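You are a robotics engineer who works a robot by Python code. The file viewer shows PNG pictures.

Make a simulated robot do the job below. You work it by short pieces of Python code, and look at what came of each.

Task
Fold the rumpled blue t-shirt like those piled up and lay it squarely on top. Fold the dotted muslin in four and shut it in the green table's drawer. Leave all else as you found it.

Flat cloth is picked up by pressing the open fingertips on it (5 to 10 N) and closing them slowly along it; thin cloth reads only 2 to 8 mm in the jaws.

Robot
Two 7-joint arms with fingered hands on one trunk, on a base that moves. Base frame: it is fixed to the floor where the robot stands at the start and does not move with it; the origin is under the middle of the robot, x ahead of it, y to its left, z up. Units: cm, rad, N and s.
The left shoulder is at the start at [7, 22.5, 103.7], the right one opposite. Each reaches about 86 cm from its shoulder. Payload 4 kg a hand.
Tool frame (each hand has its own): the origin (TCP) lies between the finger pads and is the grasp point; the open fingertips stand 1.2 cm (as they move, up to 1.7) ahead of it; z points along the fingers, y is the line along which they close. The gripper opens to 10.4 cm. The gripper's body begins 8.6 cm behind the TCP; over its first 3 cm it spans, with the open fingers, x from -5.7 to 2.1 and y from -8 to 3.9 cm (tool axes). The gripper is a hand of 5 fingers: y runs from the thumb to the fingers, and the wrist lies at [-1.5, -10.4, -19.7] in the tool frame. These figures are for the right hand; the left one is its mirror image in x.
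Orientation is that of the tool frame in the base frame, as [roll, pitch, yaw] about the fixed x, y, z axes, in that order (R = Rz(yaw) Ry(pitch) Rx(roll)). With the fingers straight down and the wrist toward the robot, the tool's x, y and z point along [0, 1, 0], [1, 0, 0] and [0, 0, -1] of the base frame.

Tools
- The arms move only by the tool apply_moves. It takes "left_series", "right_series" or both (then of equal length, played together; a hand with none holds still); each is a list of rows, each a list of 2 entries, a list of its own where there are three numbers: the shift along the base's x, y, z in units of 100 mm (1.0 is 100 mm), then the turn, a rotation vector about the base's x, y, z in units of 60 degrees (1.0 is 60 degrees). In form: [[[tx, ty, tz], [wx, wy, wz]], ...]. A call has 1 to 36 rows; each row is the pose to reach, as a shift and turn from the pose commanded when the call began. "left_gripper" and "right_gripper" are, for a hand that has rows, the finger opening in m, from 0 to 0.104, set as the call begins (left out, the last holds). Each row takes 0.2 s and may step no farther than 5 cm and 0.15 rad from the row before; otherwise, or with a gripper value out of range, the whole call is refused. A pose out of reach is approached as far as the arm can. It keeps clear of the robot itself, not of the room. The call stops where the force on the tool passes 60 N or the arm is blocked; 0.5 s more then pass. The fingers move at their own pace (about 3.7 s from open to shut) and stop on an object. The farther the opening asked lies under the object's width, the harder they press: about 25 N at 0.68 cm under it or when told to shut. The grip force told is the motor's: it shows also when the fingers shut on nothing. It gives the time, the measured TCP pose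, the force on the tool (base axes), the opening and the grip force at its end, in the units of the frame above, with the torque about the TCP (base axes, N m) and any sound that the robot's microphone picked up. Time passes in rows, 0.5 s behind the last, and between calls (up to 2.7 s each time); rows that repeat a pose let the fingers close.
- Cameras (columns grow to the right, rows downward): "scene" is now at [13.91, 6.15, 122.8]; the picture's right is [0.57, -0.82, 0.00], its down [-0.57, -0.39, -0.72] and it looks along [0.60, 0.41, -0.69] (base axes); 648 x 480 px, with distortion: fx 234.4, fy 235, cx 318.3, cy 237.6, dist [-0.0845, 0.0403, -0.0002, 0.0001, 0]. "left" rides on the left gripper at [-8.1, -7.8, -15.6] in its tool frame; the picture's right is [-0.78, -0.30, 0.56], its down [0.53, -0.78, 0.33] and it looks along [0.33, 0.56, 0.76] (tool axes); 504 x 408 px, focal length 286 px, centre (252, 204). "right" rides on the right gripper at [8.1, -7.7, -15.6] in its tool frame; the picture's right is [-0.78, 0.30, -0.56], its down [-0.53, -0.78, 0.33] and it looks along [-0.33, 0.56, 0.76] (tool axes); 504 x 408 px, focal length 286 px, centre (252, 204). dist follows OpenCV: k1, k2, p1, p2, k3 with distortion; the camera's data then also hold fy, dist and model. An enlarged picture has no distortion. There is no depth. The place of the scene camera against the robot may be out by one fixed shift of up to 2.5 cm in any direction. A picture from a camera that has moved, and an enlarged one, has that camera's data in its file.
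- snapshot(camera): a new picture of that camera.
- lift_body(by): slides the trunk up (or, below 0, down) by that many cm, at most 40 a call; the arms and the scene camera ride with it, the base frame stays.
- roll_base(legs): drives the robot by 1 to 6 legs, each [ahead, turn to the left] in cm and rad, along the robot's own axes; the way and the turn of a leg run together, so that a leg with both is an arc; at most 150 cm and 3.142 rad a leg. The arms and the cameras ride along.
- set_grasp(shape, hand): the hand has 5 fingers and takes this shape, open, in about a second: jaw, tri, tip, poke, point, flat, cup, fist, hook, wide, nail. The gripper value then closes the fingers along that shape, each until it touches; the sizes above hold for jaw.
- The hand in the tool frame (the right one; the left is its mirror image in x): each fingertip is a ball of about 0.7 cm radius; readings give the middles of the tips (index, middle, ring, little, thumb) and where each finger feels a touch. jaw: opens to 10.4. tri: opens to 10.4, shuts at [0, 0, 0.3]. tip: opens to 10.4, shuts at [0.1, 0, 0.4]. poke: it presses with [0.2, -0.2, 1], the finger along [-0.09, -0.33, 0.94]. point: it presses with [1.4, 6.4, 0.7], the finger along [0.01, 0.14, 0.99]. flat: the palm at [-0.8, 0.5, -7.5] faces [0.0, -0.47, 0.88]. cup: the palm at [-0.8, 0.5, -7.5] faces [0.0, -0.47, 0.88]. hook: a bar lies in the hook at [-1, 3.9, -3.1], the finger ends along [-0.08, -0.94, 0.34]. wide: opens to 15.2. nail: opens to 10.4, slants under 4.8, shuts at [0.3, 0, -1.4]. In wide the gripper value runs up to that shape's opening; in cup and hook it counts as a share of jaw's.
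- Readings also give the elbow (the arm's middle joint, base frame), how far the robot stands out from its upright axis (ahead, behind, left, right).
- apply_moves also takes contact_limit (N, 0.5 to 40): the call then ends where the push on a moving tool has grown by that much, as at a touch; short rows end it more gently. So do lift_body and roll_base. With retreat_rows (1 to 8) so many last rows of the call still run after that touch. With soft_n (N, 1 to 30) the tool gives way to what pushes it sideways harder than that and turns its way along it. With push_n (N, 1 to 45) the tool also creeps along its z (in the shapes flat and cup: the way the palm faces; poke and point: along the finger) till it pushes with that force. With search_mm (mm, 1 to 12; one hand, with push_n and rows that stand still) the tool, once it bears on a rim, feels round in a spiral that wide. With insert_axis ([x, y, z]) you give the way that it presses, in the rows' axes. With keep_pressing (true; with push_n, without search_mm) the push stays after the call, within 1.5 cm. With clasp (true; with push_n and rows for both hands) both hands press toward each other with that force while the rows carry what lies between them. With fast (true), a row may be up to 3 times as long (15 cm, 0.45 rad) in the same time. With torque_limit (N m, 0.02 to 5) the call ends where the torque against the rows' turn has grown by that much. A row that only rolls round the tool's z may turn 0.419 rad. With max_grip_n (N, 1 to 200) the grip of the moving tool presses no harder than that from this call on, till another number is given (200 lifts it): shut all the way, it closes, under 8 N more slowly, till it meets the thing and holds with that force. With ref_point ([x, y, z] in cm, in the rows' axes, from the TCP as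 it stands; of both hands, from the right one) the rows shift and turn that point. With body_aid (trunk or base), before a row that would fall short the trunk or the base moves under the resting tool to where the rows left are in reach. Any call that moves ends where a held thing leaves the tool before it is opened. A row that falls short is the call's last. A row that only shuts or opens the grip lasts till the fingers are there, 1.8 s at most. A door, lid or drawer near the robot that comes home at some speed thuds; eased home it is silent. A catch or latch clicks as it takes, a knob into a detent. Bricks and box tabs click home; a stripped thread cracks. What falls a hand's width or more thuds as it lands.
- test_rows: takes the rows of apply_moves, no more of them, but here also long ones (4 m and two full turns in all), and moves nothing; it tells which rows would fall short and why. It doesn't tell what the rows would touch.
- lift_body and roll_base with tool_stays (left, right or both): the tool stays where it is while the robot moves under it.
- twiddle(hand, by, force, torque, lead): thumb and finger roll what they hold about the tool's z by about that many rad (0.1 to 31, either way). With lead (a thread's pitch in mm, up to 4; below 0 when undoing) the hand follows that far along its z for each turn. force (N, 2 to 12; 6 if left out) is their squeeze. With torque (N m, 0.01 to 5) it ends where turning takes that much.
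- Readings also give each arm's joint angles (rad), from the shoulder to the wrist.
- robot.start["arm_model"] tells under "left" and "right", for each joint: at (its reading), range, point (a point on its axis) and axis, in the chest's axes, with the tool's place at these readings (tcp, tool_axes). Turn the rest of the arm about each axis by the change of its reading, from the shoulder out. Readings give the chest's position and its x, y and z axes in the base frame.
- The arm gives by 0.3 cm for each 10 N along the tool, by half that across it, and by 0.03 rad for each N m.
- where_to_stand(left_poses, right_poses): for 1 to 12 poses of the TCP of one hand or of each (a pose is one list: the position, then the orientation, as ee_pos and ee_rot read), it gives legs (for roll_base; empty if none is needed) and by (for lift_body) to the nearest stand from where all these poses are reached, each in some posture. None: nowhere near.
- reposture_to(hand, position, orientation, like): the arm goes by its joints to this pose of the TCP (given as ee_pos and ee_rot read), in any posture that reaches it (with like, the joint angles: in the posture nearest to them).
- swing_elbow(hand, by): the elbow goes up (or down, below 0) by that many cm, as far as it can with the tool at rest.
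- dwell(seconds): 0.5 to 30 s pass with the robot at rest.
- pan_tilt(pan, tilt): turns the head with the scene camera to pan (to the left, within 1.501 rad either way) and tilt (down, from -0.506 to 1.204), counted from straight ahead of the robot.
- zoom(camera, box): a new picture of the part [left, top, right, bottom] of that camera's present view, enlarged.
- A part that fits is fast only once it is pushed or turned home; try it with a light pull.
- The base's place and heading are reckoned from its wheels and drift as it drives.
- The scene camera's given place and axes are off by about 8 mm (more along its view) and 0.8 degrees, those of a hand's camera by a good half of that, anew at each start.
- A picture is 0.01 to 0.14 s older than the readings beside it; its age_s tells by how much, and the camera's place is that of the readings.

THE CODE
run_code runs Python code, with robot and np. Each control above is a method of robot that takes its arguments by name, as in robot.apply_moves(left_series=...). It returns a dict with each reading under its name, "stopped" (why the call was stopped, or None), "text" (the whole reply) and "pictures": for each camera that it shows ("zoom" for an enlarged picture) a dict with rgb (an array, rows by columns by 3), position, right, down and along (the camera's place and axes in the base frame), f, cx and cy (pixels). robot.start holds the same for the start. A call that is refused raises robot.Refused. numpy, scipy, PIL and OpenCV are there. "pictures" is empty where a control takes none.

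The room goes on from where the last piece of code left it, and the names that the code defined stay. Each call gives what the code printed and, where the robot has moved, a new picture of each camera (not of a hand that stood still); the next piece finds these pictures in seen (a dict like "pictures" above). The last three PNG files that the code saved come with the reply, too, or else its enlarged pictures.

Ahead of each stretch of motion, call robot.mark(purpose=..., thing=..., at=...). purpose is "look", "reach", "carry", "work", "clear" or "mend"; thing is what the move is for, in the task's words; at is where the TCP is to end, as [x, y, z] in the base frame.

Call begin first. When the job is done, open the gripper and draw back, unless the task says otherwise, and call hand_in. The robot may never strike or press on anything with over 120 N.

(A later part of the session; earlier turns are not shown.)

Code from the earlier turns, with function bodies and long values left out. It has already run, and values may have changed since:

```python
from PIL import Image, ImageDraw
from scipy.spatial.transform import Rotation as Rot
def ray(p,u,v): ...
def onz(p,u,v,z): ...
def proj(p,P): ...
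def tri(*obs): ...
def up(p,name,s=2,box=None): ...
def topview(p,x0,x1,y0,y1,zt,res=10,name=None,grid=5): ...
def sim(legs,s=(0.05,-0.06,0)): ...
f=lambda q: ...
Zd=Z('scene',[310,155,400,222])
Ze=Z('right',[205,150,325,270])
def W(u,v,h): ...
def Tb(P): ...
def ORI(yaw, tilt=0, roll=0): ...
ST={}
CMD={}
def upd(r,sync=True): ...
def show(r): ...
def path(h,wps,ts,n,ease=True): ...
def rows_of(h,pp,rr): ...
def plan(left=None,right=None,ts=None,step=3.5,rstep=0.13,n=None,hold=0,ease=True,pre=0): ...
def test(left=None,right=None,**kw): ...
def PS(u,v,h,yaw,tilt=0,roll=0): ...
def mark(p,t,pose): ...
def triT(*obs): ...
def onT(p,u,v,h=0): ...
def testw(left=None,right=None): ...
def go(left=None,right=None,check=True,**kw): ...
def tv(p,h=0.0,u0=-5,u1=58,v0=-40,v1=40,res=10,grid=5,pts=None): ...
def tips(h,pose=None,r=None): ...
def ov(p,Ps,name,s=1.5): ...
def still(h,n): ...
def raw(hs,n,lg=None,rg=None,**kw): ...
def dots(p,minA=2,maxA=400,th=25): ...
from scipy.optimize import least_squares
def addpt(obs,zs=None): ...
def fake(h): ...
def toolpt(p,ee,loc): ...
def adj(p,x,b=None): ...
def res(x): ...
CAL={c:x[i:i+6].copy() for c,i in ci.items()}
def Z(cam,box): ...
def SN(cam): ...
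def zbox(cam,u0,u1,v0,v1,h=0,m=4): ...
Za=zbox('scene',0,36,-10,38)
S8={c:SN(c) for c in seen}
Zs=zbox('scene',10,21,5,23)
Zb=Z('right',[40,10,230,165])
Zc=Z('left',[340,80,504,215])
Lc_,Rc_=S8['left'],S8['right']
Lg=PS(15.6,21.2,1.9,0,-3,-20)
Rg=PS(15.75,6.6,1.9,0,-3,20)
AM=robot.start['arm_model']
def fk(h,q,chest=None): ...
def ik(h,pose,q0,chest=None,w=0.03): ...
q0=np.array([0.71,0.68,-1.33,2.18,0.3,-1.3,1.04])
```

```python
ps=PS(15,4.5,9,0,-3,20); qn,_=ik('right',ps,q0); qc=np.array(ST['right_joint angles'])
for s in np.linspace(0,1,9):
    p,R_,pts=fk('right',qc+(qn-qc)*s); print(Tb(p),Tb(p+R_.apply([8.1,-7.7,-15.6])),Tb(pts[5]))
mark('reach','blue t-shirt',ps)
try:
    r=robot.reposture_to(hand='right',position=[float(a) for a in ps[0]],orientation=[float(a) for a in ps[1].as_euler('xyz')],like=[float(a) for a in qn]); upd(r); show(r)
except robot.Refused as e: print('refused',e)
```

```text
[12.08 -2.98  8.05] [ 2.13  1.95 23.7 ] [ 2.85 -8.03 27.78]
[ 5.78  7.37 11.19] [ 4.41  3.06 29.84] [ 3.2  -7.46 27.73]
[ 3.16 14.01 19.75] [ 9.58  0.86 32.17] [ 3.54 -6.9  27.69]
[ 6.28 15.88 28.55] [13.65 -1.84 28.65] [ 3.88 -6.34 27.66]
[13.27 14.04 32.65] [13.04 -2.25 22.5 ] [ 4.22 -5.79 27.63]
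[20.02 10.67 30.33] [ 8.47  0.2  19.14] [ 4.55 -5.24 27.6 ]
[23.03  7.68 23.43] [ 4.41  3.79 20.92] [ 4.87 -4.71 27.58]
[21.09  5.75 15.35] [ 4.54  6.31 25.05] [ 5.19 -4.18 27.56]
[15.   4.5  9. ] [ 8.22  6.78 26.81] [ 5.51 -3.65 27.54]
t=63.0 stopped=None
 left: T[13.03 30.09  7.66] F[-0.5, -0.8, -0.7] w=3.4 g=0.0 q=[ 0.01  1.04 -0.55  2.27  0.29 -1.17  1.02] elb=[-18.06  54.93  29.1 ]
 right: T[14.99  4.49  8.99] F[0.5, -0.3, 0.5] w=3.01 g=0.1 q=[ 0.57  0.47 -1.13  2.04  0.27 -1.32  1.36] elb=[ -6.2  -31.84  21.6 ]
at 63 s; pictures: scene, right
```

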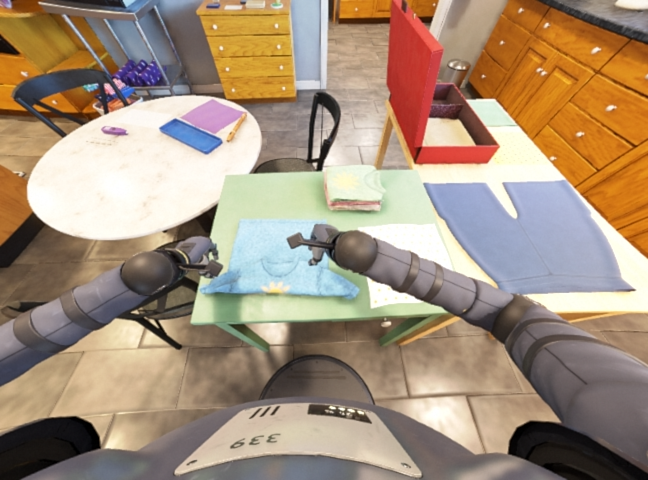

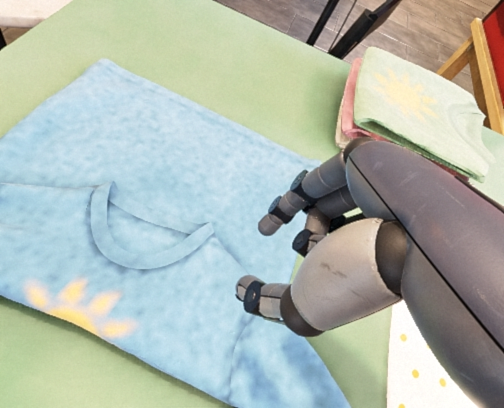

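```python
def sync():
    for h in('left','right'):
        p=np.array(ST[h+'_ee_pos'],float); R_=Rot.from_euler('xyz',ST[h+'_ee_rot']); F=np.array(ST[h+'_ft_force'],float)
        if F[2]>3.8: p=p-np.array([0,0,0.03*F[2]])
        CMD[h]=(p,R_)
_go2=go
def go(*a,**k):
    r=_go2(*a,**k); sync(); return r
_raw=raw
def raw(*a,**k):
    r=_raw(*a,**k); sync(); return r
sync()
Lg=PS(15.6,21.1,1.9,0,-3,-20); Rg=PS(15.75,6.7,1.9,0,-3,20)
Le=PS(-3.0,21.3,2,-15,-5,-20); Re=PS(-3.6,6.6,2,15,-5,20)
testw(left=[Lg,PS(7,21.2,9,-7,0,-20),Le],right=[Rg,PS(7,6.6,9,7,0,20),Re])
mark('reach','blue t-shirt',Lg)
r=go(left=[PS(15.3,22.5,5.5,0,-3,-18),Lg],right=[PS(15.6,6.4,5.5,0,-3,20),Rg],lg=4.1,rg=4.1,step=1.6,hold=1)
print([Tb(x) for x in tips('left')[[0,4]]],[Tb(x) for x in tips('right')[[0,4]]])
Zb=Z('right',[170,170,340,340]); Zc=Z('left',[180,170,350,340])
```

```text
every row is in reach
t=65.5 stopped=None
 left: T[15.56 21.1   1.88] F[0.6, -1.6, 1.1] w=3.89 g=0.1 q=[ 0.07  0.81 -0.62  2.01  0.43 -0.91  0.98] elb=[-16.76  49.9   23.1 ]
 right: T[15.76  6.72  1.86] F[-0.2, -0.5, 0.8] w=4.05 g=0.1 q=[ 0.5   0.39 -1.18  1.82  0.16 -1.14  1.35] elb=[ -7.56 -29.32  19.6 ]
  > left joints allow a turn about the tool's z of: [0.524, -1.396]
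  > right joints allow a turn about the tool's z of: [1.396, -1.047]
[array([18.28, 21.  ,  1.27]), array([12.77, 21.02,  1.83])] [array([18.47,  6.88,  1.34]), array([12.91,  6.78,  1.73])]
at 66 s; pictures: scene, right, left, 103_zoom.png, 104_zoom.png
```

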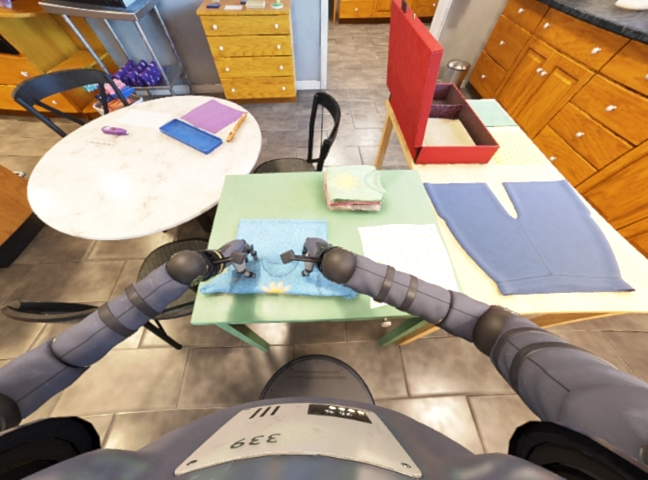

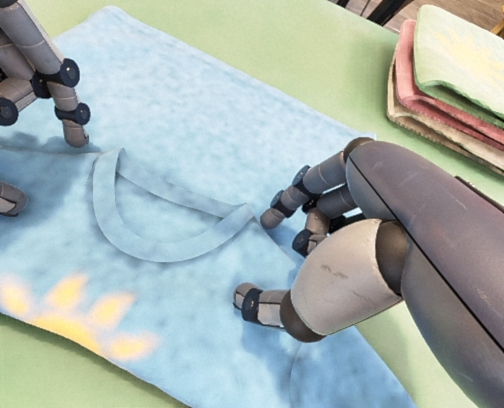

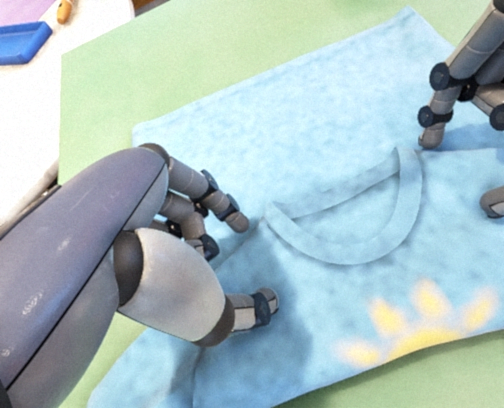

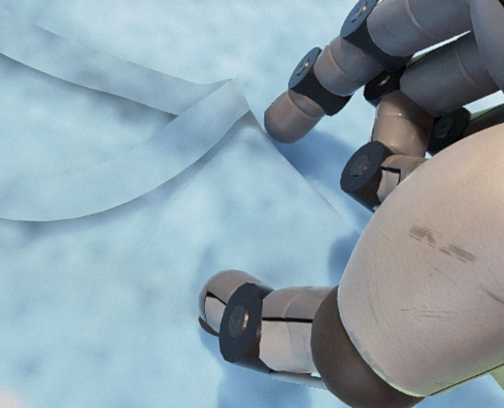

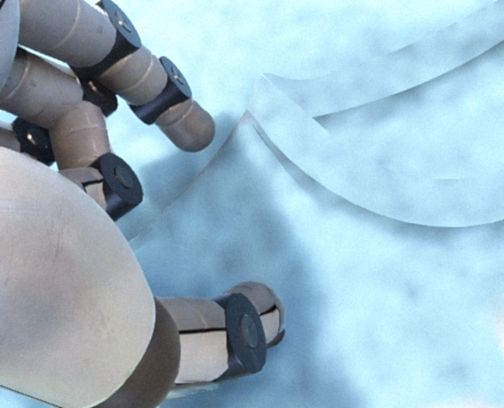

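```python
mark('work','blue t-shirt',Lg)
r=go(left=[PS(15.55,21.1,1.75,0,1.5,-20)],right=[PS(15.75,6.7,1.75,0,1.5,20)],lg=0,rg=0,n=1,hold=7)
Zb=Z('right',[170,170,340,340]); Zc=Z('left',[180,170,350,340])
print(r['left_fingertips'],r['right_fingertips'])
```

```text
t=67.6 stopped=None
 left: T[15.57 21.12  1.74] F[0.2, -1.8, -0.8] w=0.0 g=1.0 q=[ 0.    0.8  -0.59  2.02  0.31 -0.83  1.02] elb=[-18.39  49.83  22.8 ]
 right: T[15.74  6.72  1.84] F[-0.2, -1.5, 1.3] w=0.0 g=24.8 q=[ 0.48  0.4  -1.21  1.84  0.04 -1.11  1.4 ] elb=[ -8.19 -29.53  19.3 ]
  > left joints allow a turn about the tool's z of: [0.698, -1.571]
  > right joints allow a turn about the tool's z of: [1.222, -6.109]
[[-0.02, 0.46, 0.46], [0.92, -0.36, -4.75], [2.51, -0.67, -5.54], [3.69, -0.78, -6.18], [0.08, -0.63, 0.4]] [[0.15, 0.49, 0.48], [-0.91, -0.38, -4.91], [-2.52, -0.72, -5.7], [-3.57, -0.78, -6.37], [0.02, -0.75, 0.43]]
at 68 s; pictures: scene, right, left, 108_zoom.png, 109_zoom.png
```

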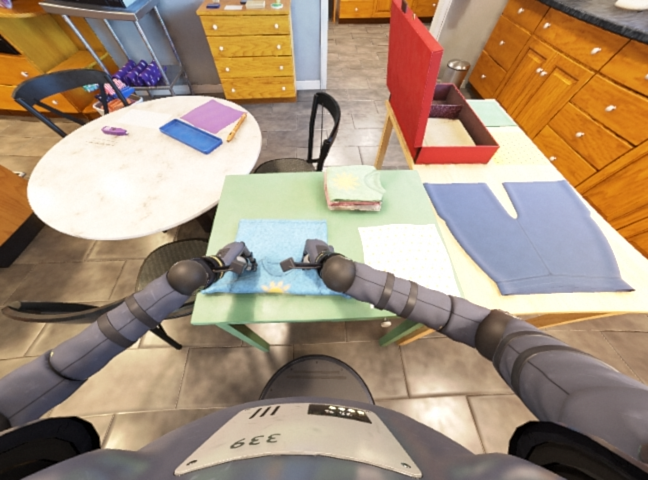

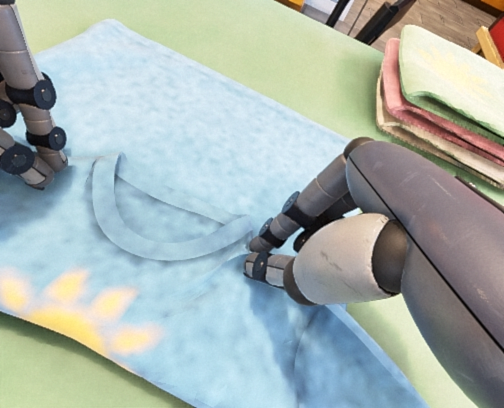

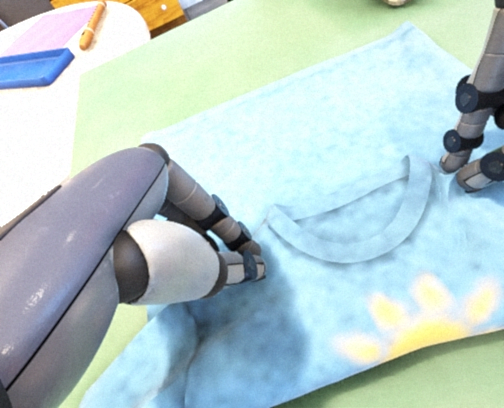

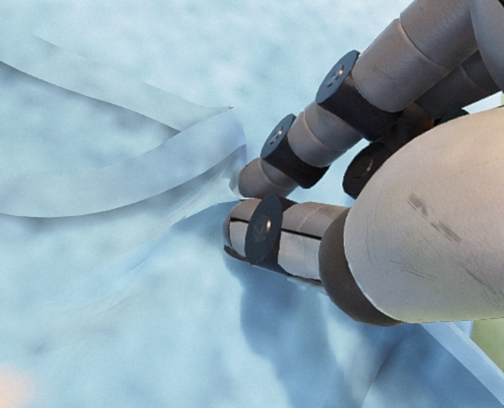

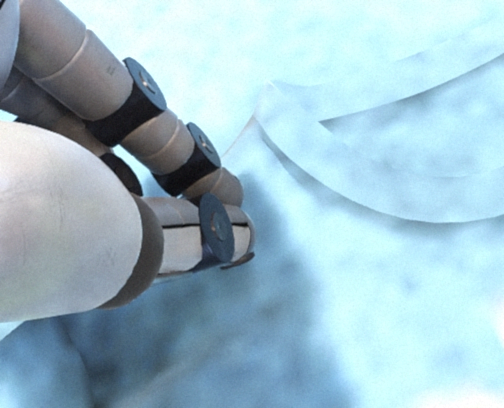

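```python
mark('work','blue t-shirt',W(14.5,6.9,6))
r=go(left=[PS(16,21,4.5,0,0,-20)],right=[PS(14.6,6.9,6,0,1.5,20)],lg=4.1,step=1.2,hold=1)
```

```text
t=69.1 stopped=None
 left: T[15.99 21.02  4.51] F[-1.9, -1.0, -0.3] w=4.01 g=0.0 q=[ 0.05  0.82 -0.58  2.08  0.39 -0.92  1.01] elb=[-17.2   50.37  23.5 ]
 right: T[14.59  6.86  5.95] F[1.0, -0.4, 0.2] w=0.0 g=25.1 q=[ 0.5   0.41 -1.18  1.97  0.08 -1.24  1.38] elb=[ -7.83 -29.79  19.7 ]
  > left joints allow a turn about the tool's z of: [0.698, -1.222]
  > right joints allow a turn about the tool's z of: [1.047, -6.109]
at 69 s; pictures: scene, right, left
```

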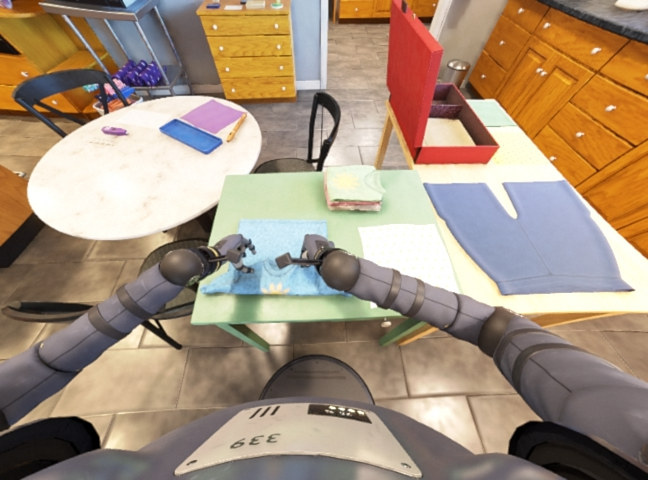

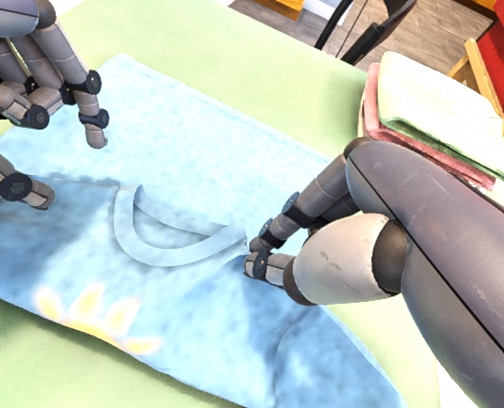

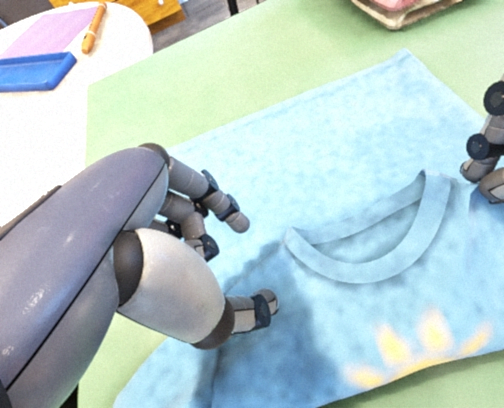

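```python
Zb=Z('right',[70,150,190,250]); Zc=Z('left',[225,190,345,290]); Zs=zbox('scene',10,21,12,26)
```

```text
at 69 s; pictures: 114_zoom.png, 115_zoom.png, 117_zoom.png
```

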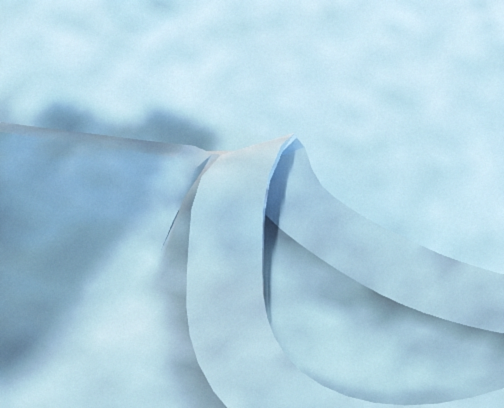

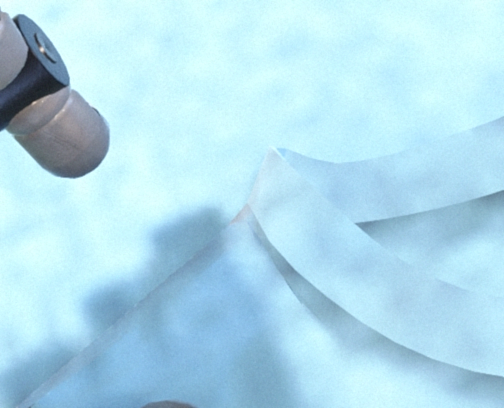

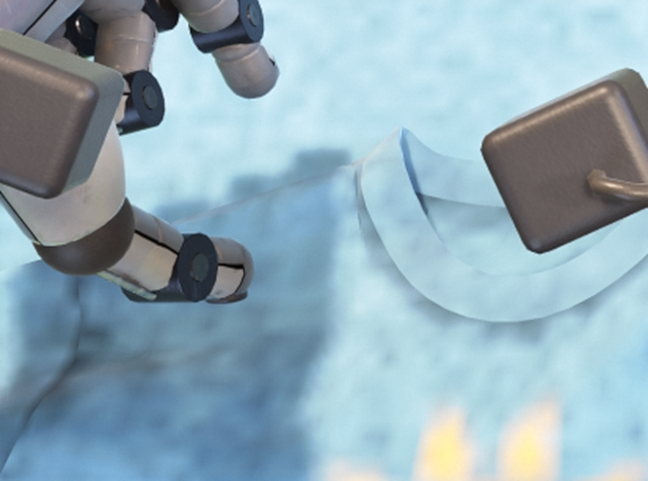

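```python
print(triT((Zb,293,134),(Zc,273,147),(Zs,403,128)),triT((Zb,293,134),(Zc,273,147)))
print(triT((Zb,212,153),(Zc,250,203),(Zs,358,164)),triT((Zb,212,153),(Zc,250,203)))
print(onT(Zc,130,310,1.0),onT(Zc,20,405,1.0))
```

```text
(array([18.31, 17.63,  1.29]), [0.24, 0.12, 0.35]) (array([18.32, 17.74,  1.54]), [0.05, 0.05])
(array([16.92, 18.5 ,  2.02]), [0.14, 0.21, 0.32]) (array([16.97, 18.57,  2.22]), [0.08, 0.08])
[16.55 21.39  1.  ] [15.66 23.88  1.  ]
at 69 s; pictures: none, as the robot has not moved
```

```python
Lg=PS(15.4,19.8,1.55,0,1,-20)
mark('mend','blue t-shirt',Lg)
r=go(left=[PS(15.55,20,3,0,1,-20),Lg],step=1.2,quiet=True)
r=raw(['left'],3,lg=0)
print(r['left_fingertips'])
Zc=Z('left',[180,170,350,340])
```

```text
t=73.2 stopped=None
 left: T[15.42 19.75  1.57] F[-0.5, -0.4, 1.1] w=0.0 g=24.8 q=[ 0.02  0.76 -0.61  2.02  0.3  -0.86  1.01] elb=[-18.12  48.88  21.9 ]
 right: T[14.58  6.88  5.96] F[1.1, -0.2, 0.3] w=0.0 g=24.9 q=[ 0.5   0.41 -1.18  1.97  0.08 -1.24  1.38] elb=[ -7.83 -29.79  19.6 ]
  > left joints allow a turn about the tool's z of: [0.698, -1.571]
[[-0.19, 0.36, 0.39], [0.9, -0.4, -5.66], [2.47, -0.66, -6.28], [3.67, -0.62, -6.85], [0.0, -1.01, 0.38]]
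at 73 s; pictures: scene, left, 121_zoom.png
```

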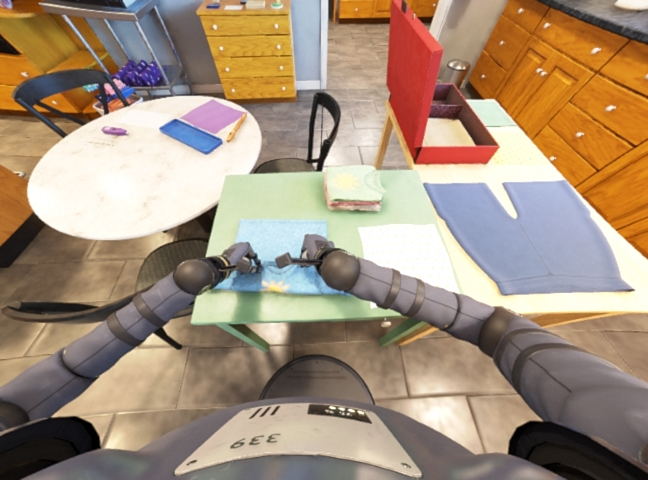

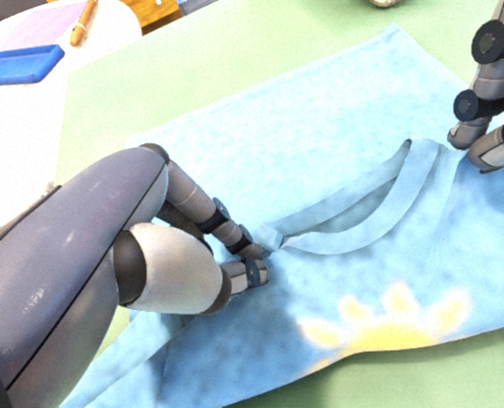

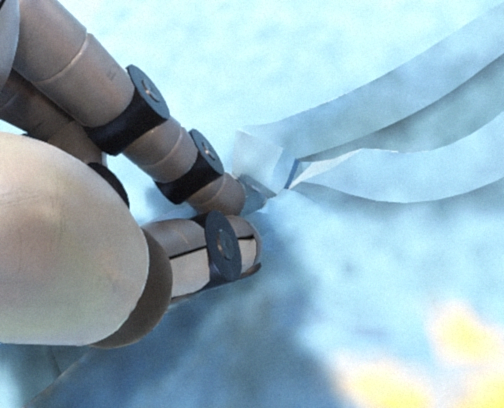

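```python
Le=PS(-2.4,20.4,2.0,-15,0,-20); Re=PS(-3.2,6.8,2.0,15,0,20)
mark('work','blue t-shirt',Le)
r=go(left=[PS(14,20,6,0,1,-20),PS(7.5,20.3,9.5,-5,2,-20),PS(1,20.4,7,-11,1,-20),Le],right=[PS(13.5,6.9,7,0,1,20),PS(7,6.8,9.5,5,2,20),PS(0.4,6.8,7,11,1,20),Re],step=2.2)
Za=zbox('scene',-8,36,-10,38)
```

```text
t=77.0 stopped=None
 left: T[-2.42 20.39  1.99] F[0.0, -1.5, -0.4] w=0.0 g=24.6 q=[-0.5   1.04 -0.56  2.34  0.05 -0.64  1.08] elb=[-26.79  55.28  30.2 ]
 right: T[-3.2   6.75  2.01] F[-0.2, -1.0, 1.4] w=0.0 g=24.9 q=[ 0.26  0.58 -1.44  2.22 -0.2  -1.15  1.4 ] elb=[-15.79 -34.6   18.9 ]
  > left joints allow a turn about the tool's z of: [0.524, -1.745]
  > right joints allow a turn about the tool's z of: [1.396, -3.665]
at 77 s; pictures: scene, right, left, 126_zoom.png
```

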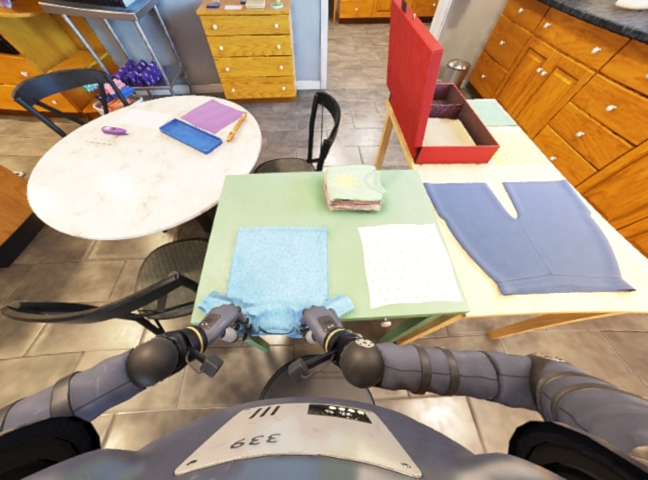

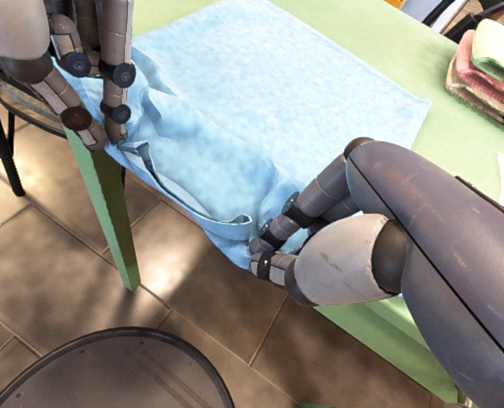

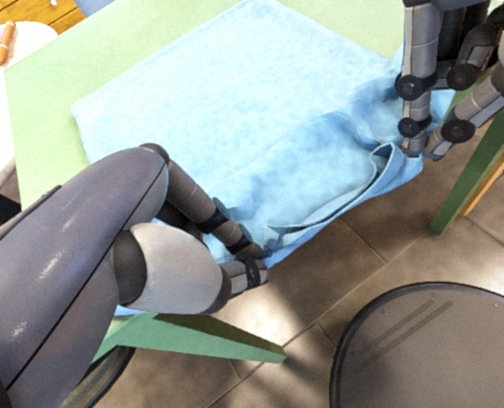

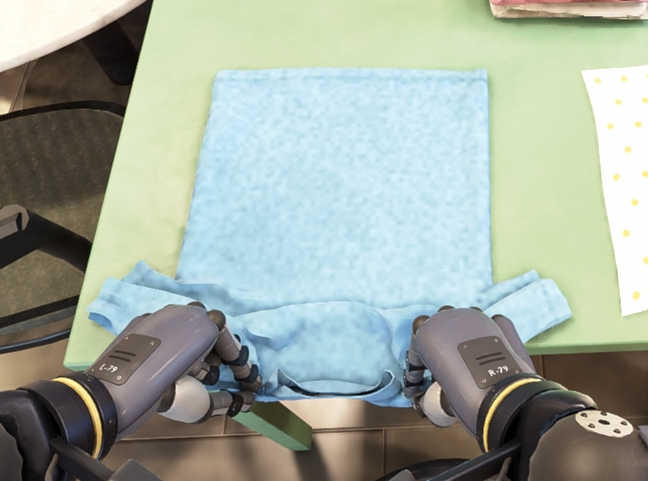

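```python
hl=onT(Za,217,69,0.6); hr=onT(Za,487,69,0.6); print(hl,hr,onT(Za,180,265,.6),onT(Za,492,275,.6))
Lh=PS(hl[0]-2,hl[1]-1.4,5,-85,0); Rh=PS(hr[0]-2,hr[1]+1.4,5,85,0)
Lw=[PS(-2.8,20.5,2.4,-15,0,-20),PS(-2.5,21.5,8,-20,0,-17),PS(12,26,12,-52,0,-8),Lh]
Rw=[PS(-3.6,6.7,2.4,15,0,20),PS(-3.3,5.7,8,20,0,17),PS(12,1,12,52,0,8),Rh]
mark('reach','blue t-shirt',Lh)
r=go(left=Lw,right=Rw,lg=3.4,rg=3.4,ts=[4,7,13,20],n=20,ease=False)
Za=zbox('scene',-8,36,-10,38)
```

```text
[29.78 28.1   0.6 ] [28.67 -0.85  0.6 ] [ 8.12 28.33  0.6 ] [ 6.1 -0.   0.6]
t=82.1 stopped=None
 left: T[27.86 26.76  4.98] F[-0.5, -1.8, 0.9] w=3.66 g=0.0 q=[ 0.74  0.68 -0.79  1.2   1.56 -1.27 -1.27] elb=[-1.18 45.84 27.9 ]
 right: T[26.76  0.54  4.96] F[0.0, -0.5, -0.6] w=3.45 g=0.1 q=[ 1.04  0.39 -1.36  1.2   1.62 -0.94 -0.93] elb=[  4.03 -29.58  31.1 ]
  > left joints allow a turn about the tool's z of: [1.745, -4.712]
  > right joints allow a turn about the tool's z of: [3.142, -0.873]
at 82 s; pictures: scene, right, left, 131_zoom.png
```

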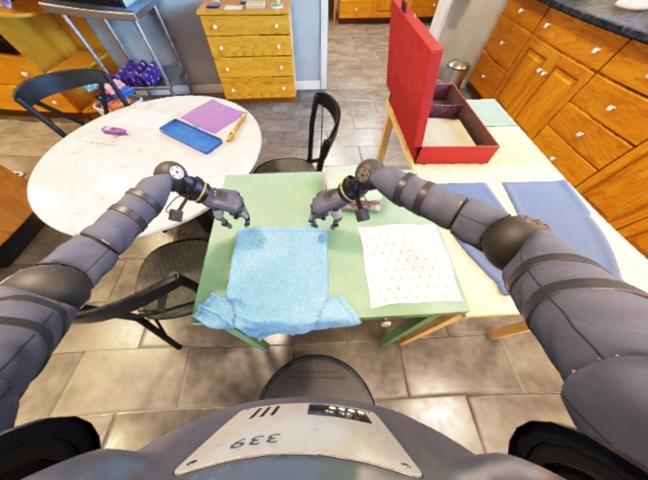

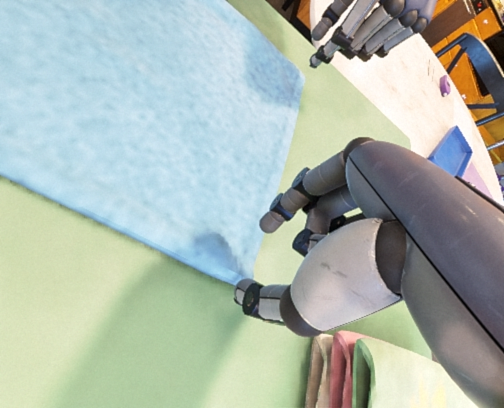

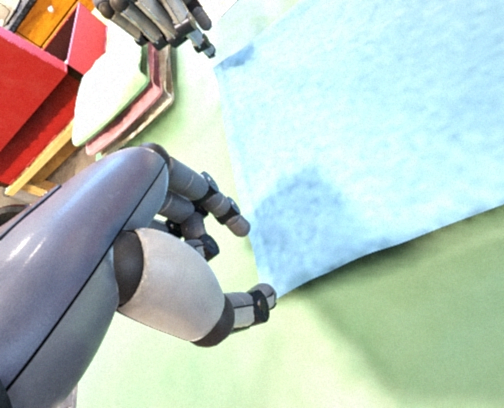

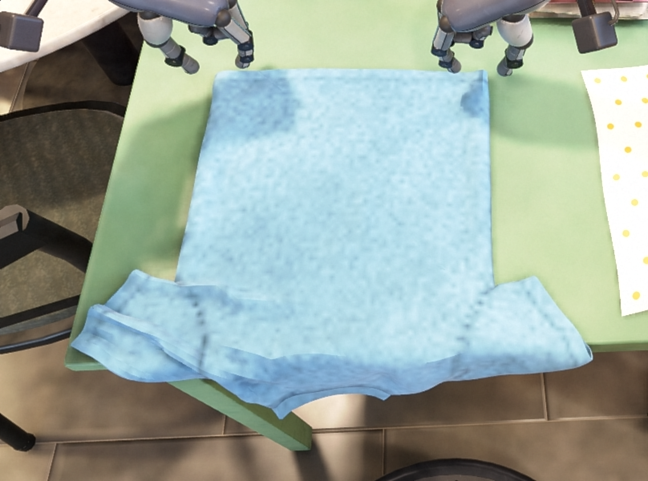

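```python
Lc_,Rc_=SN('left'),SN('right')
a=tv(Lc_,0.6,18,33,19,34,30,grid=1); b=tv(Rc_,0.6,18,33,-8,7,30,grid=1); c=tv(Za,0.6,18,33,19,34,30,grid=1); d=tv(Za,0.6,18,33,-8,7,30,grid=1)
def mosaic(ims,name,nc=2):
    w,h=ims[0].size; M=Image.new('RGB',(w*nc,h*((len(ims)+nc-1)//nc)))
    for i,m in enumerate(ims): M.paste(m,(w*(i%nc),h*(i//nc)))
    M.save(name)
mosaic([a,b,c,d],'a.png')
print([Tb(x) for x in tips('left')[[0,4]]],[Tb(x) for x in tips('right')[[0,4]]])
```

```text
[array([28.12, 24.38,  4.66]), array([27.58, 29.36,  4.65])] [array([26.93,  2.92,  4.54]), array([26.56, -2.08,  4.73])]
at 82 s; pictures: a.png
```

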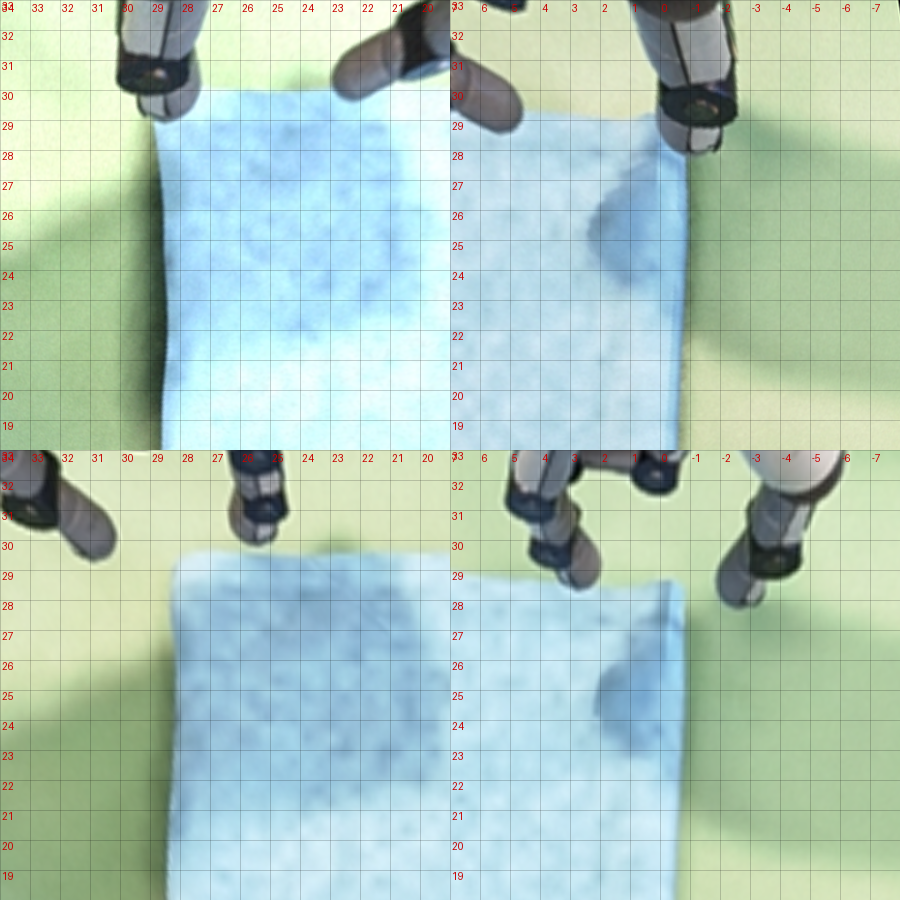

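```python
Lg=PS(27.9,26.7,0.95,-88,0); Rg=PS(26.9,1.15,0.95,88,0)
mark('reach','blue t-shirt',Lg)
r=go(left=[PS(27.9,26.7,2,-88),Lg],right=[PS(26.9,1.15,2,88),Rg],ts=[2,4],n=5,ease=False)
mark('work','blue t-shirt',Lg)
r=raw(['left','right'],5,lg=0,rg=0,push_n=6)
print(r['left_fingertips'],r['right_fingertips'])
Zb=Z('right',[170,170,340,340]); Zc=Z('left',[180,170,350,340])
```

```text
t=83.6 stopped=None
 left: T[27.88 26.68  1.04] F[0.6, -0.9, 2.0] w=3.49 g=8.1 q=[ 0.73  0.61 -0.8   1.06  1.56 -1.26 -1.43] elb=[-0.73 44.05 26.8 ]
 right: T[26.86  1.24  1.1 ] F[-0.3, 0.3, 3.9] w=3.47 g=0.0 q=[ 0.99  0.3  -1.34  1.03  1.66 -0.95 -1.11] elb=[  3.9  -26.93  29.2 ]
  > left joints allow a turn about the tool's z of: [1.047, -4.363]
  > right joints allow a turn about the tool's z of: [2.967, -0.698]
t=86.9 stopped=None
 left: T[27.84 26.61  0.97] F[0.5, -0.5, 4.2] w=0.66 g=25.1 q=[ 0.73  0.61 -0.8   1.05  1.55 -1.26 -1.42] elb=[-0.55 43.93 26.8 ]
 right: T[26.87  1.42  1.15] F[1.8, 0.8, 6.9] w=0.0 g=25.1 q=[ 0.99  0.3  -1.34  1.03  1.66 -0.95 -1.12] elb=[  3.92 -26.83  29.2 ]
  > left joints allow a turn about the tool's z of: [1.047, -4.363]
  > right joints allow a turn about the tool's z of: [2.967, -0.698]
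[[-0.2, 0.75, 0.29], [0.81, -0.15, -5.91], [2.51, -0.34, -6.48], [3.64, -0.52, -7.0], [-0.08, -0.79, 0.18]] [[0.16, 1.23, 0.36], [-0.8, -0.22, -5.83], [-2.53, -0.47, -6.52], [-3.71, -0.58, -7.01], [-0.03, -0.18, 0.32]]
at 87 s; pictures: scene, right, left, 136_zoom.png, 137_zoom.png
```

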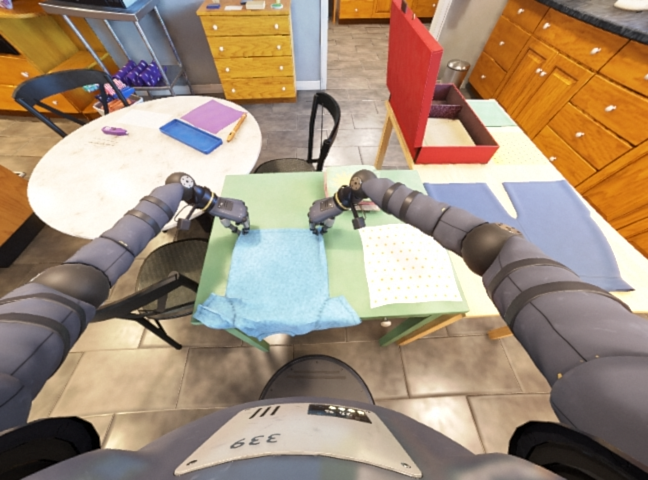

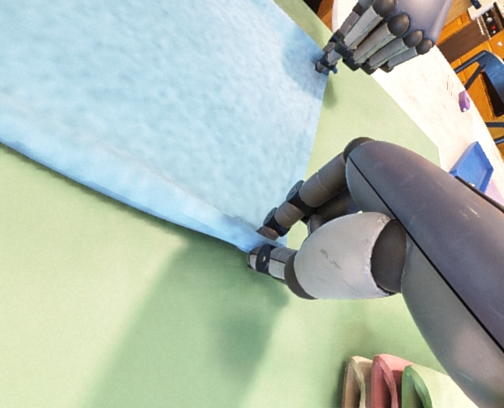

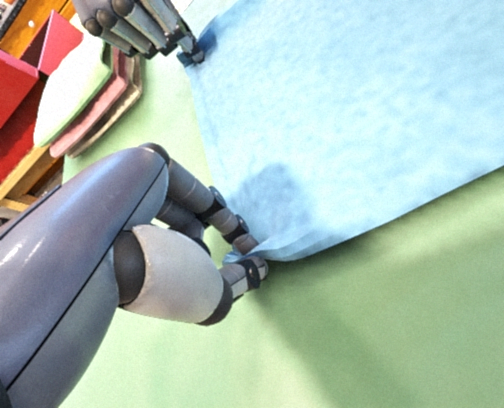

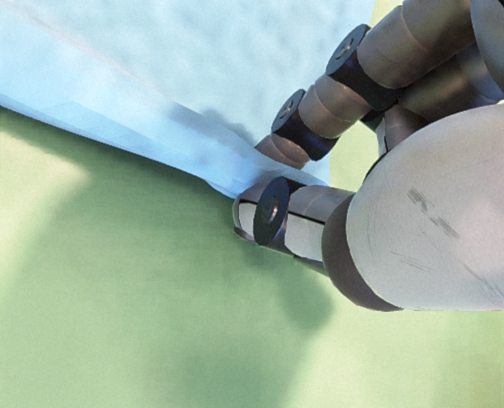

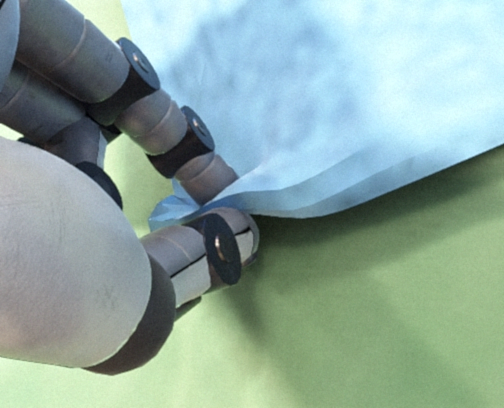

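```python
Ld=PS(33.9,27.5,2.0,-88,0); Rd=PS(33.2,1.5,2.0,88,0)
mark('work','blue t-shirt',Ld)
r=go(left=[PS(28.6,26.9,1.9,-88),Ld],right=[PS(27.6,1.2,1.9,88),Rd],step=1.2)
Za=zbox('scene',-8,38,-10,39)
tv(Za,0.6,-8,40,-12,40,15).save('a.png')
```

```text
t=89.0 stopped=None
 left: T[33.99 27.55  1.81] F[1.2, -2.8, 0.5] w=0.61 g=25.4 q=[ 0.95  0.42 -0.8   0.57  1.54 -1.34 -1.64] elb=[ 5.28 38.14 29.9 ]
 right: T[33.25  1.32  1.87] F[0.2, 2.1, 1.3] w=0.0 g=25.1 q=[ 1.08  0.05 -1.24  0.5   1.74 -1.08 -1.4 ] elb=[  6.68 -18.84  31.5 ]
  > left joints allow a turn about the tool's z of: [0.175, -3.491]
  > right joints allow a turn about the tool's z of: [2.618, 0.0]
at 89 s; pictures: scene, right, left, a.png
```

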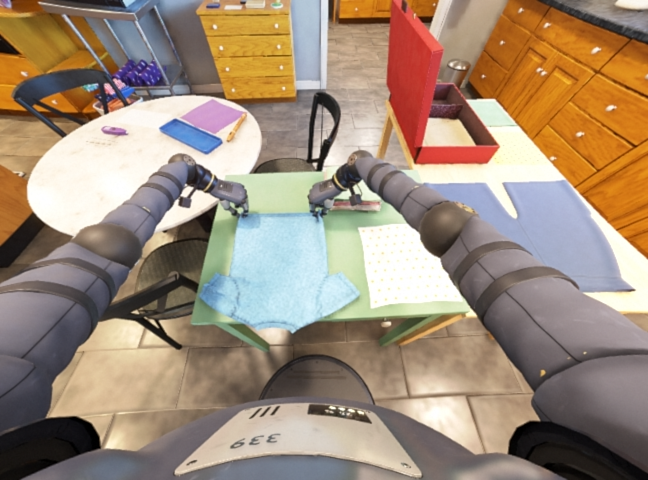

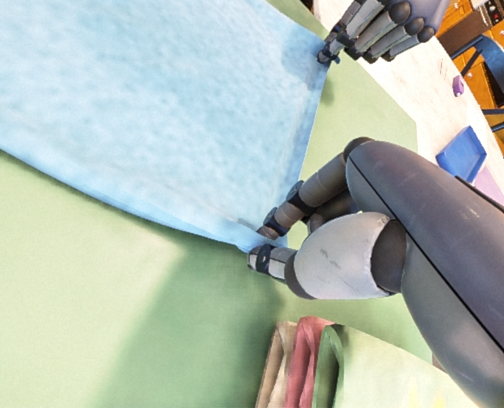

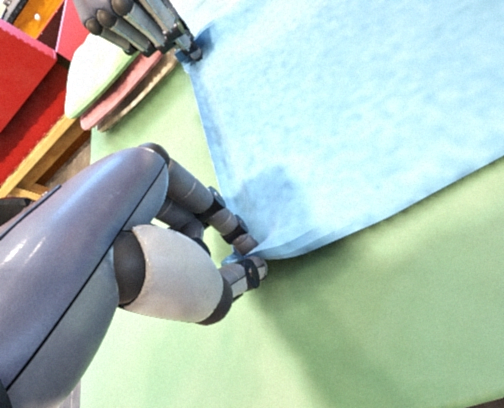

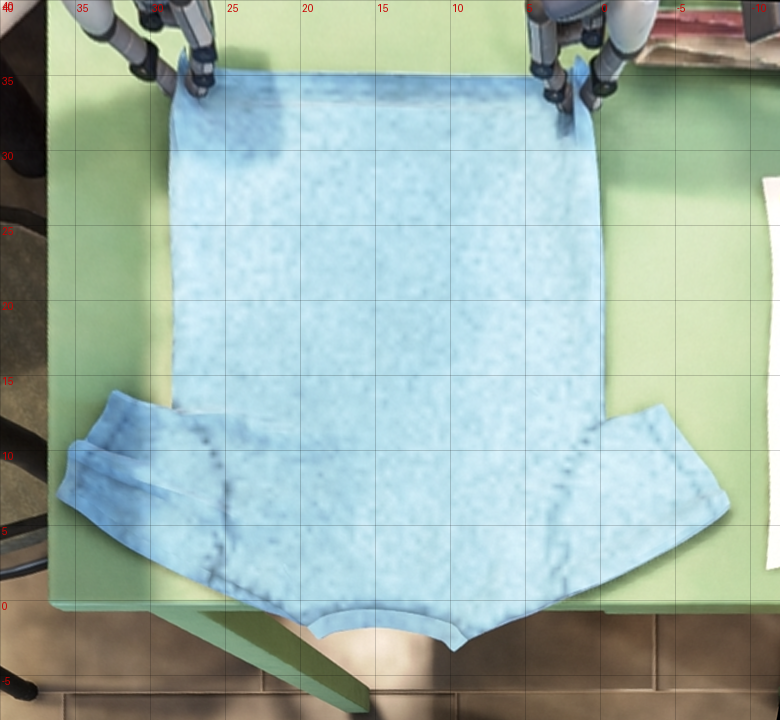

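```python
Zdc,Zec=adj(Zd,CAL['scene']),adj(Ze,CAL['right'])
for n,(a,b) in dict(topNL=((147,338),(142,230)),topFL=((122,93),(211,43)),botNR=((497,402),(305,380)),botNL=((138,398),(107,252)),sun=((251,196),(249,170)),cN=((542,260),(380,317)),cF=((505,129),(395,212))).items():
    print(n,triT((Zdc,*a),(Zec,*b)))
tv(Zdc,5.3,30,58,-27,3,25).save('a.png')
Rh=PS(8.3,33.6,5,78,0)
Rw=[PS(33.2,1.2,2.6,88),PS(31,2,7,88),PS(15,22,9,82),Rh]
testw(left=[CMD['left']]*6+[PS(34,22,6,-88),PS(34,16.5,2,-88)],right=Rw+[PS(8.3,33.6,1,78)]*2+[PS(8.3,22,11,90),PS(8.3,10,2.3,100)])
mark('reach','blue t-shirt',Rh)
r=go(right=Rw,rg=3.3,ts=[4,7,14,19],n=19,ease=False)
Zb=Z('right',[130,150,380,380])
```

```text
topNL (array([37.08, -2.52,  3.31]), [0.03, 0.03])
topFL (array([52.71, -2.2 ,  4.42]), [0.03, 0.03])
botNR (array([ 35.08, -19.54,   0.27]), [0.1, 0.1])
botNL (array([36.42, -2.2 , -0.34]), [0.04, 0.04])
sun (array([45.03, -8.13,  4.43]), [0.01, 0.01])
cN (array([ 40.23, -21.67,   4.57]), [0.1, 0.1])
cF (array([ 49.75, -21.72,   4.01]), [0.03, 0.03])
right hand would fall short: row 5, 6 (row 5: the arm would meet the robot's body; short by 2.8 cm and 0.0 rad; another posture of the arm reaches the last pose; with body_aid the robot looks for a place from which the rows are in reach)
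t=93.3 stopped=None
 left: T[33.98 27.54  1.81] F[0.9, -0.4, 0.2] w=0.61 g=25.5 q=[ 0.95  0.42 -0.8   0.58  1.54 -1.33 -1.63] elb=[ 5.2  38.25 29.8 ]
 right: T[ 8.23 33.53  4.99] F[0.8, -0.4, 0.9] w=3.37 g=0.0 q=[ 0.97 -0.3  -1.62  1.18  0.89 -0.84  0.17] elb=[ 3.09 -7.31 28.9 ]
  > right joints allow a turn about the tool's z of: [0.0, -0.175]
at 93 s; pictures: scene, right, a.png
```

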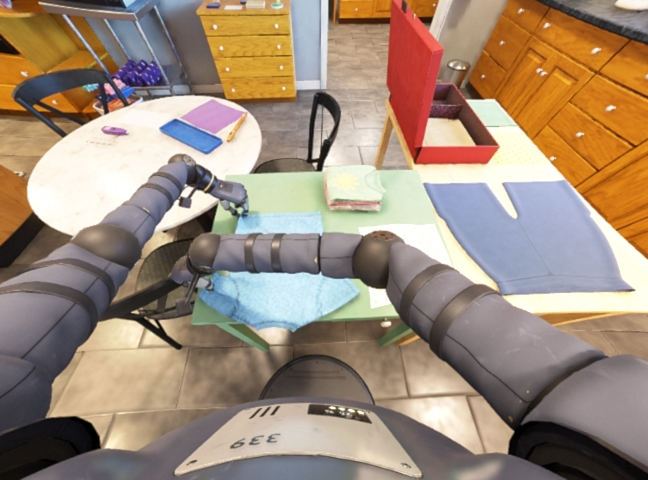

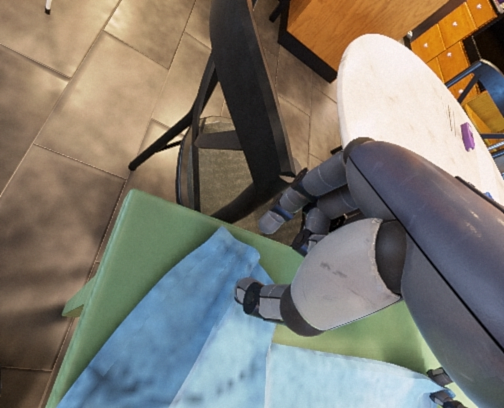

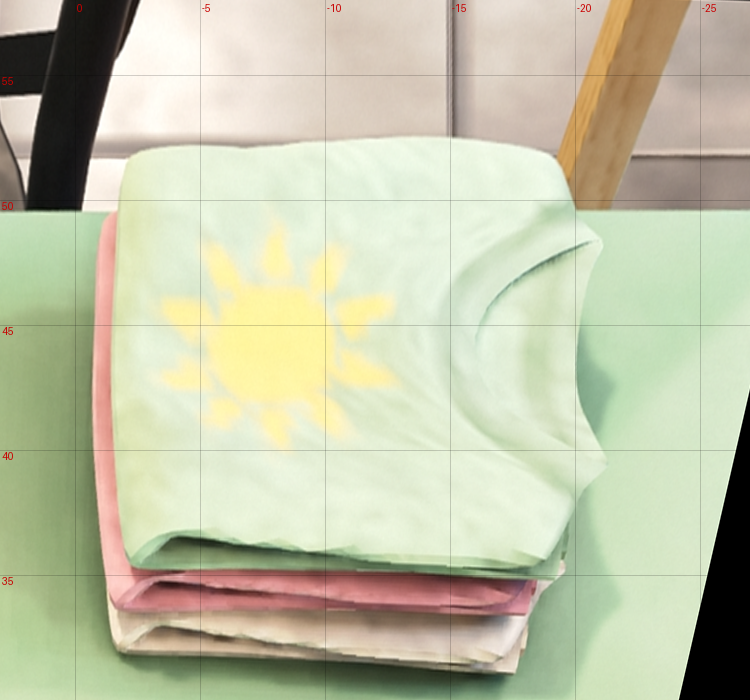

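```python
Rc_=SN('right'); tv(Rc_,0.8,-2,16,22,39,35,grid=1).save('a.png')
for ro in (12,22):
    print(ro); test(right=[PS(8.3,33.3,0.9,78,0,ro)])
testw(left=[CMD['left']]+[PS(34,22.5,6,-88),PS(34,17.5,2,-88)],right=[PS(8.3,33.3,0.9,78,0,20),PS(8.3,22,11,90,0,15),PS(8.3,11,2.3,100,0,10)])
```

```text
12
2 rows: right hand would fall short: row 1, 2 (row 1: the arm would meet the robot's body; short by 0.9 cm and 0.052 rad; the last pose is in reach with the trunk moved by -5.0 cm; with body_aid the robot looks for a place from which the rows are in reach)
right fingertips at the last pose, as now bent (base frame): [[59.4, 86.9, 84.7], [61.1, 84.0, 89.6], [62.9, 83.5, 90.0], [64.1, 83.3, 90.4], [59.1, 82.0, 84.8]]
22
4 rows: right hand would fall short: row 3, 4 (row 3: the arm would meet the robot's body; short by 1.2 cm and 0.122 rad; the last pose is in reach with the trunk moved by -5.0 cm; with body_aid the robot looks for a place from which the rows are in reach)
right fingertips at the last pose, as now bent (base frame): [[59.4, 86.9, 84.8], [61.8, 83.9, 89.2], [63.7, 83.5, 89.3], [64.9, 83.3, 89.5], [59.1, 82.0, 84.8]]
right hand would fall short: row 1 (row 1: the arm would meet the robot's body; short by 2.7 cm and 0.244 rad; another posture of the arm reaches the last pose; with body_aid the robot looks for a place from which the rows are in reach)
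at 93 s; pictures: scene, a.png
```

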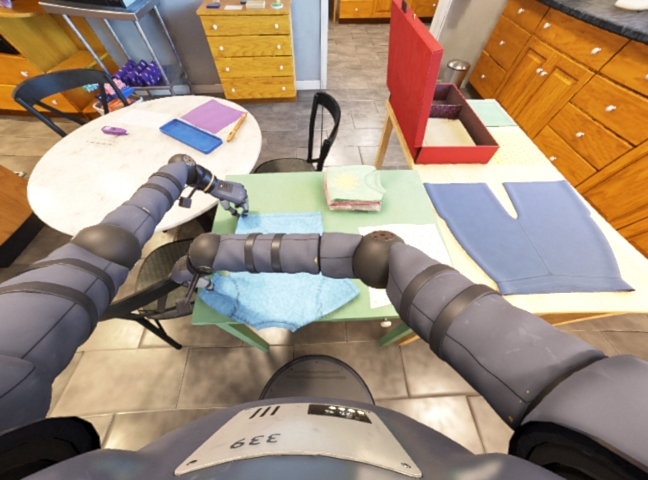

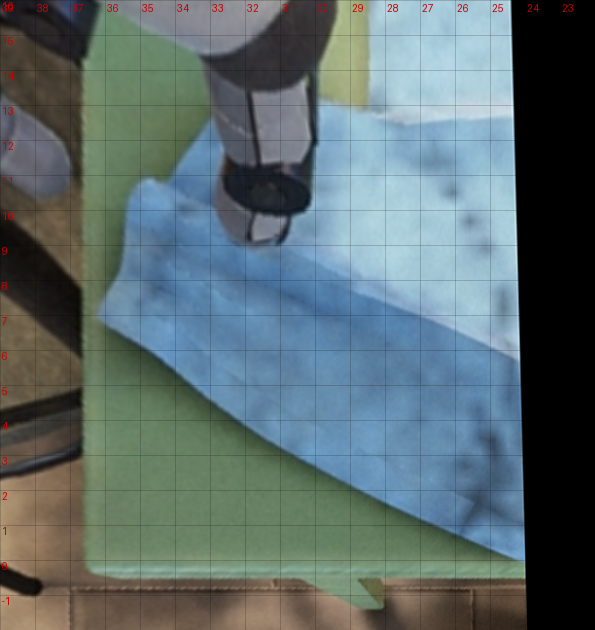

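```python
Rg=PS(8.1,33.65,0.95,80,0)
mark('reach','blue t-shirt',Rg)
r=robot.lift_body(by=-6,tool_stays='both'); upd(r); show(r)
r=go(right=[PS(8.15,33.65,2,80),Rg],ts=[2,4],n=5,ease=False)
mark('work','blue t-shirt',Rg)
r=raw(['right'],5,rg=0,push_n=6)
print(r['right_fingertips'])
Zb=Z('right',[150,170,350,380])
```

```text
t=94.8 stopped=None
 left: T[33.95 27.58  1.88] F[0.9, 0.2, 0.1] w=0.61 g=25.3 q=[ 0.96  0.52 -0.81  0.82  1.56 -1.4  -1.46] elb=[ 4.43 41.29 25.  ]
 right: T[ 8.29 33.55  5.06] F[0.9, -0.4, 0.8] w=3.37 g=0.1 q=[ 1.06 -0.28 -1.56  1.3   0.93 -0.95  0.22] elb=[ 4.73 -7.85 25.4 ]
t=96.2 stopped=None
 left: T[33.93 27.54  1.84] F[1.1, -0.1, 0.1] w=0.61 g=25.4 q=[ 0.96  0.52 -0.81  0.82  1.56 -1.4  -1.46] elb=[ 4.43 41.29 25.  ]
 right: T[ 8.   33.68  1.16] F[1.4, -1.8, 6.3] w=3.35 g=0.0 q=[ 0.99 -0.29 -1.6   1.22  0.93 -0.87  0.13] elb=[ 3.65 -7.6  23.7 ]
  > right joints allow a turn about the tool's z of: [0.175, -0.175]
t=99.7 stopped=None
 left: T[33.92 27.55  1.85] F[1.4, -0.5, 0.4] w=0.61 g=25.3 q=[ 0.96  0.52 -0.81  0.82  1.56 -1.4  -1.46] elb=[ 4.43 41.29 25.  ]
 right: T[ 8.   33.67  1.17] F[-0.2, -0.1, 5.3] w=0.0 g=24.7 q=[ 0.99 -0.29 -1.6   1.22  0.93 -0.87  0.13] elb=[ 3.65 -7.6  23.7 ]
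  > right joints allow a turn about the tool's z of: [0.175, -0.175]
[[0.16, 0.23, 0.39], [-0.8, -0.17, -5.88], [-2.51, -0.52, -6.52], [-3.68, -0.61, -7.01], [-0.02, -1.13, 0.32]]
at 100 s; pictures: scene, right, 157_zoom.png
```

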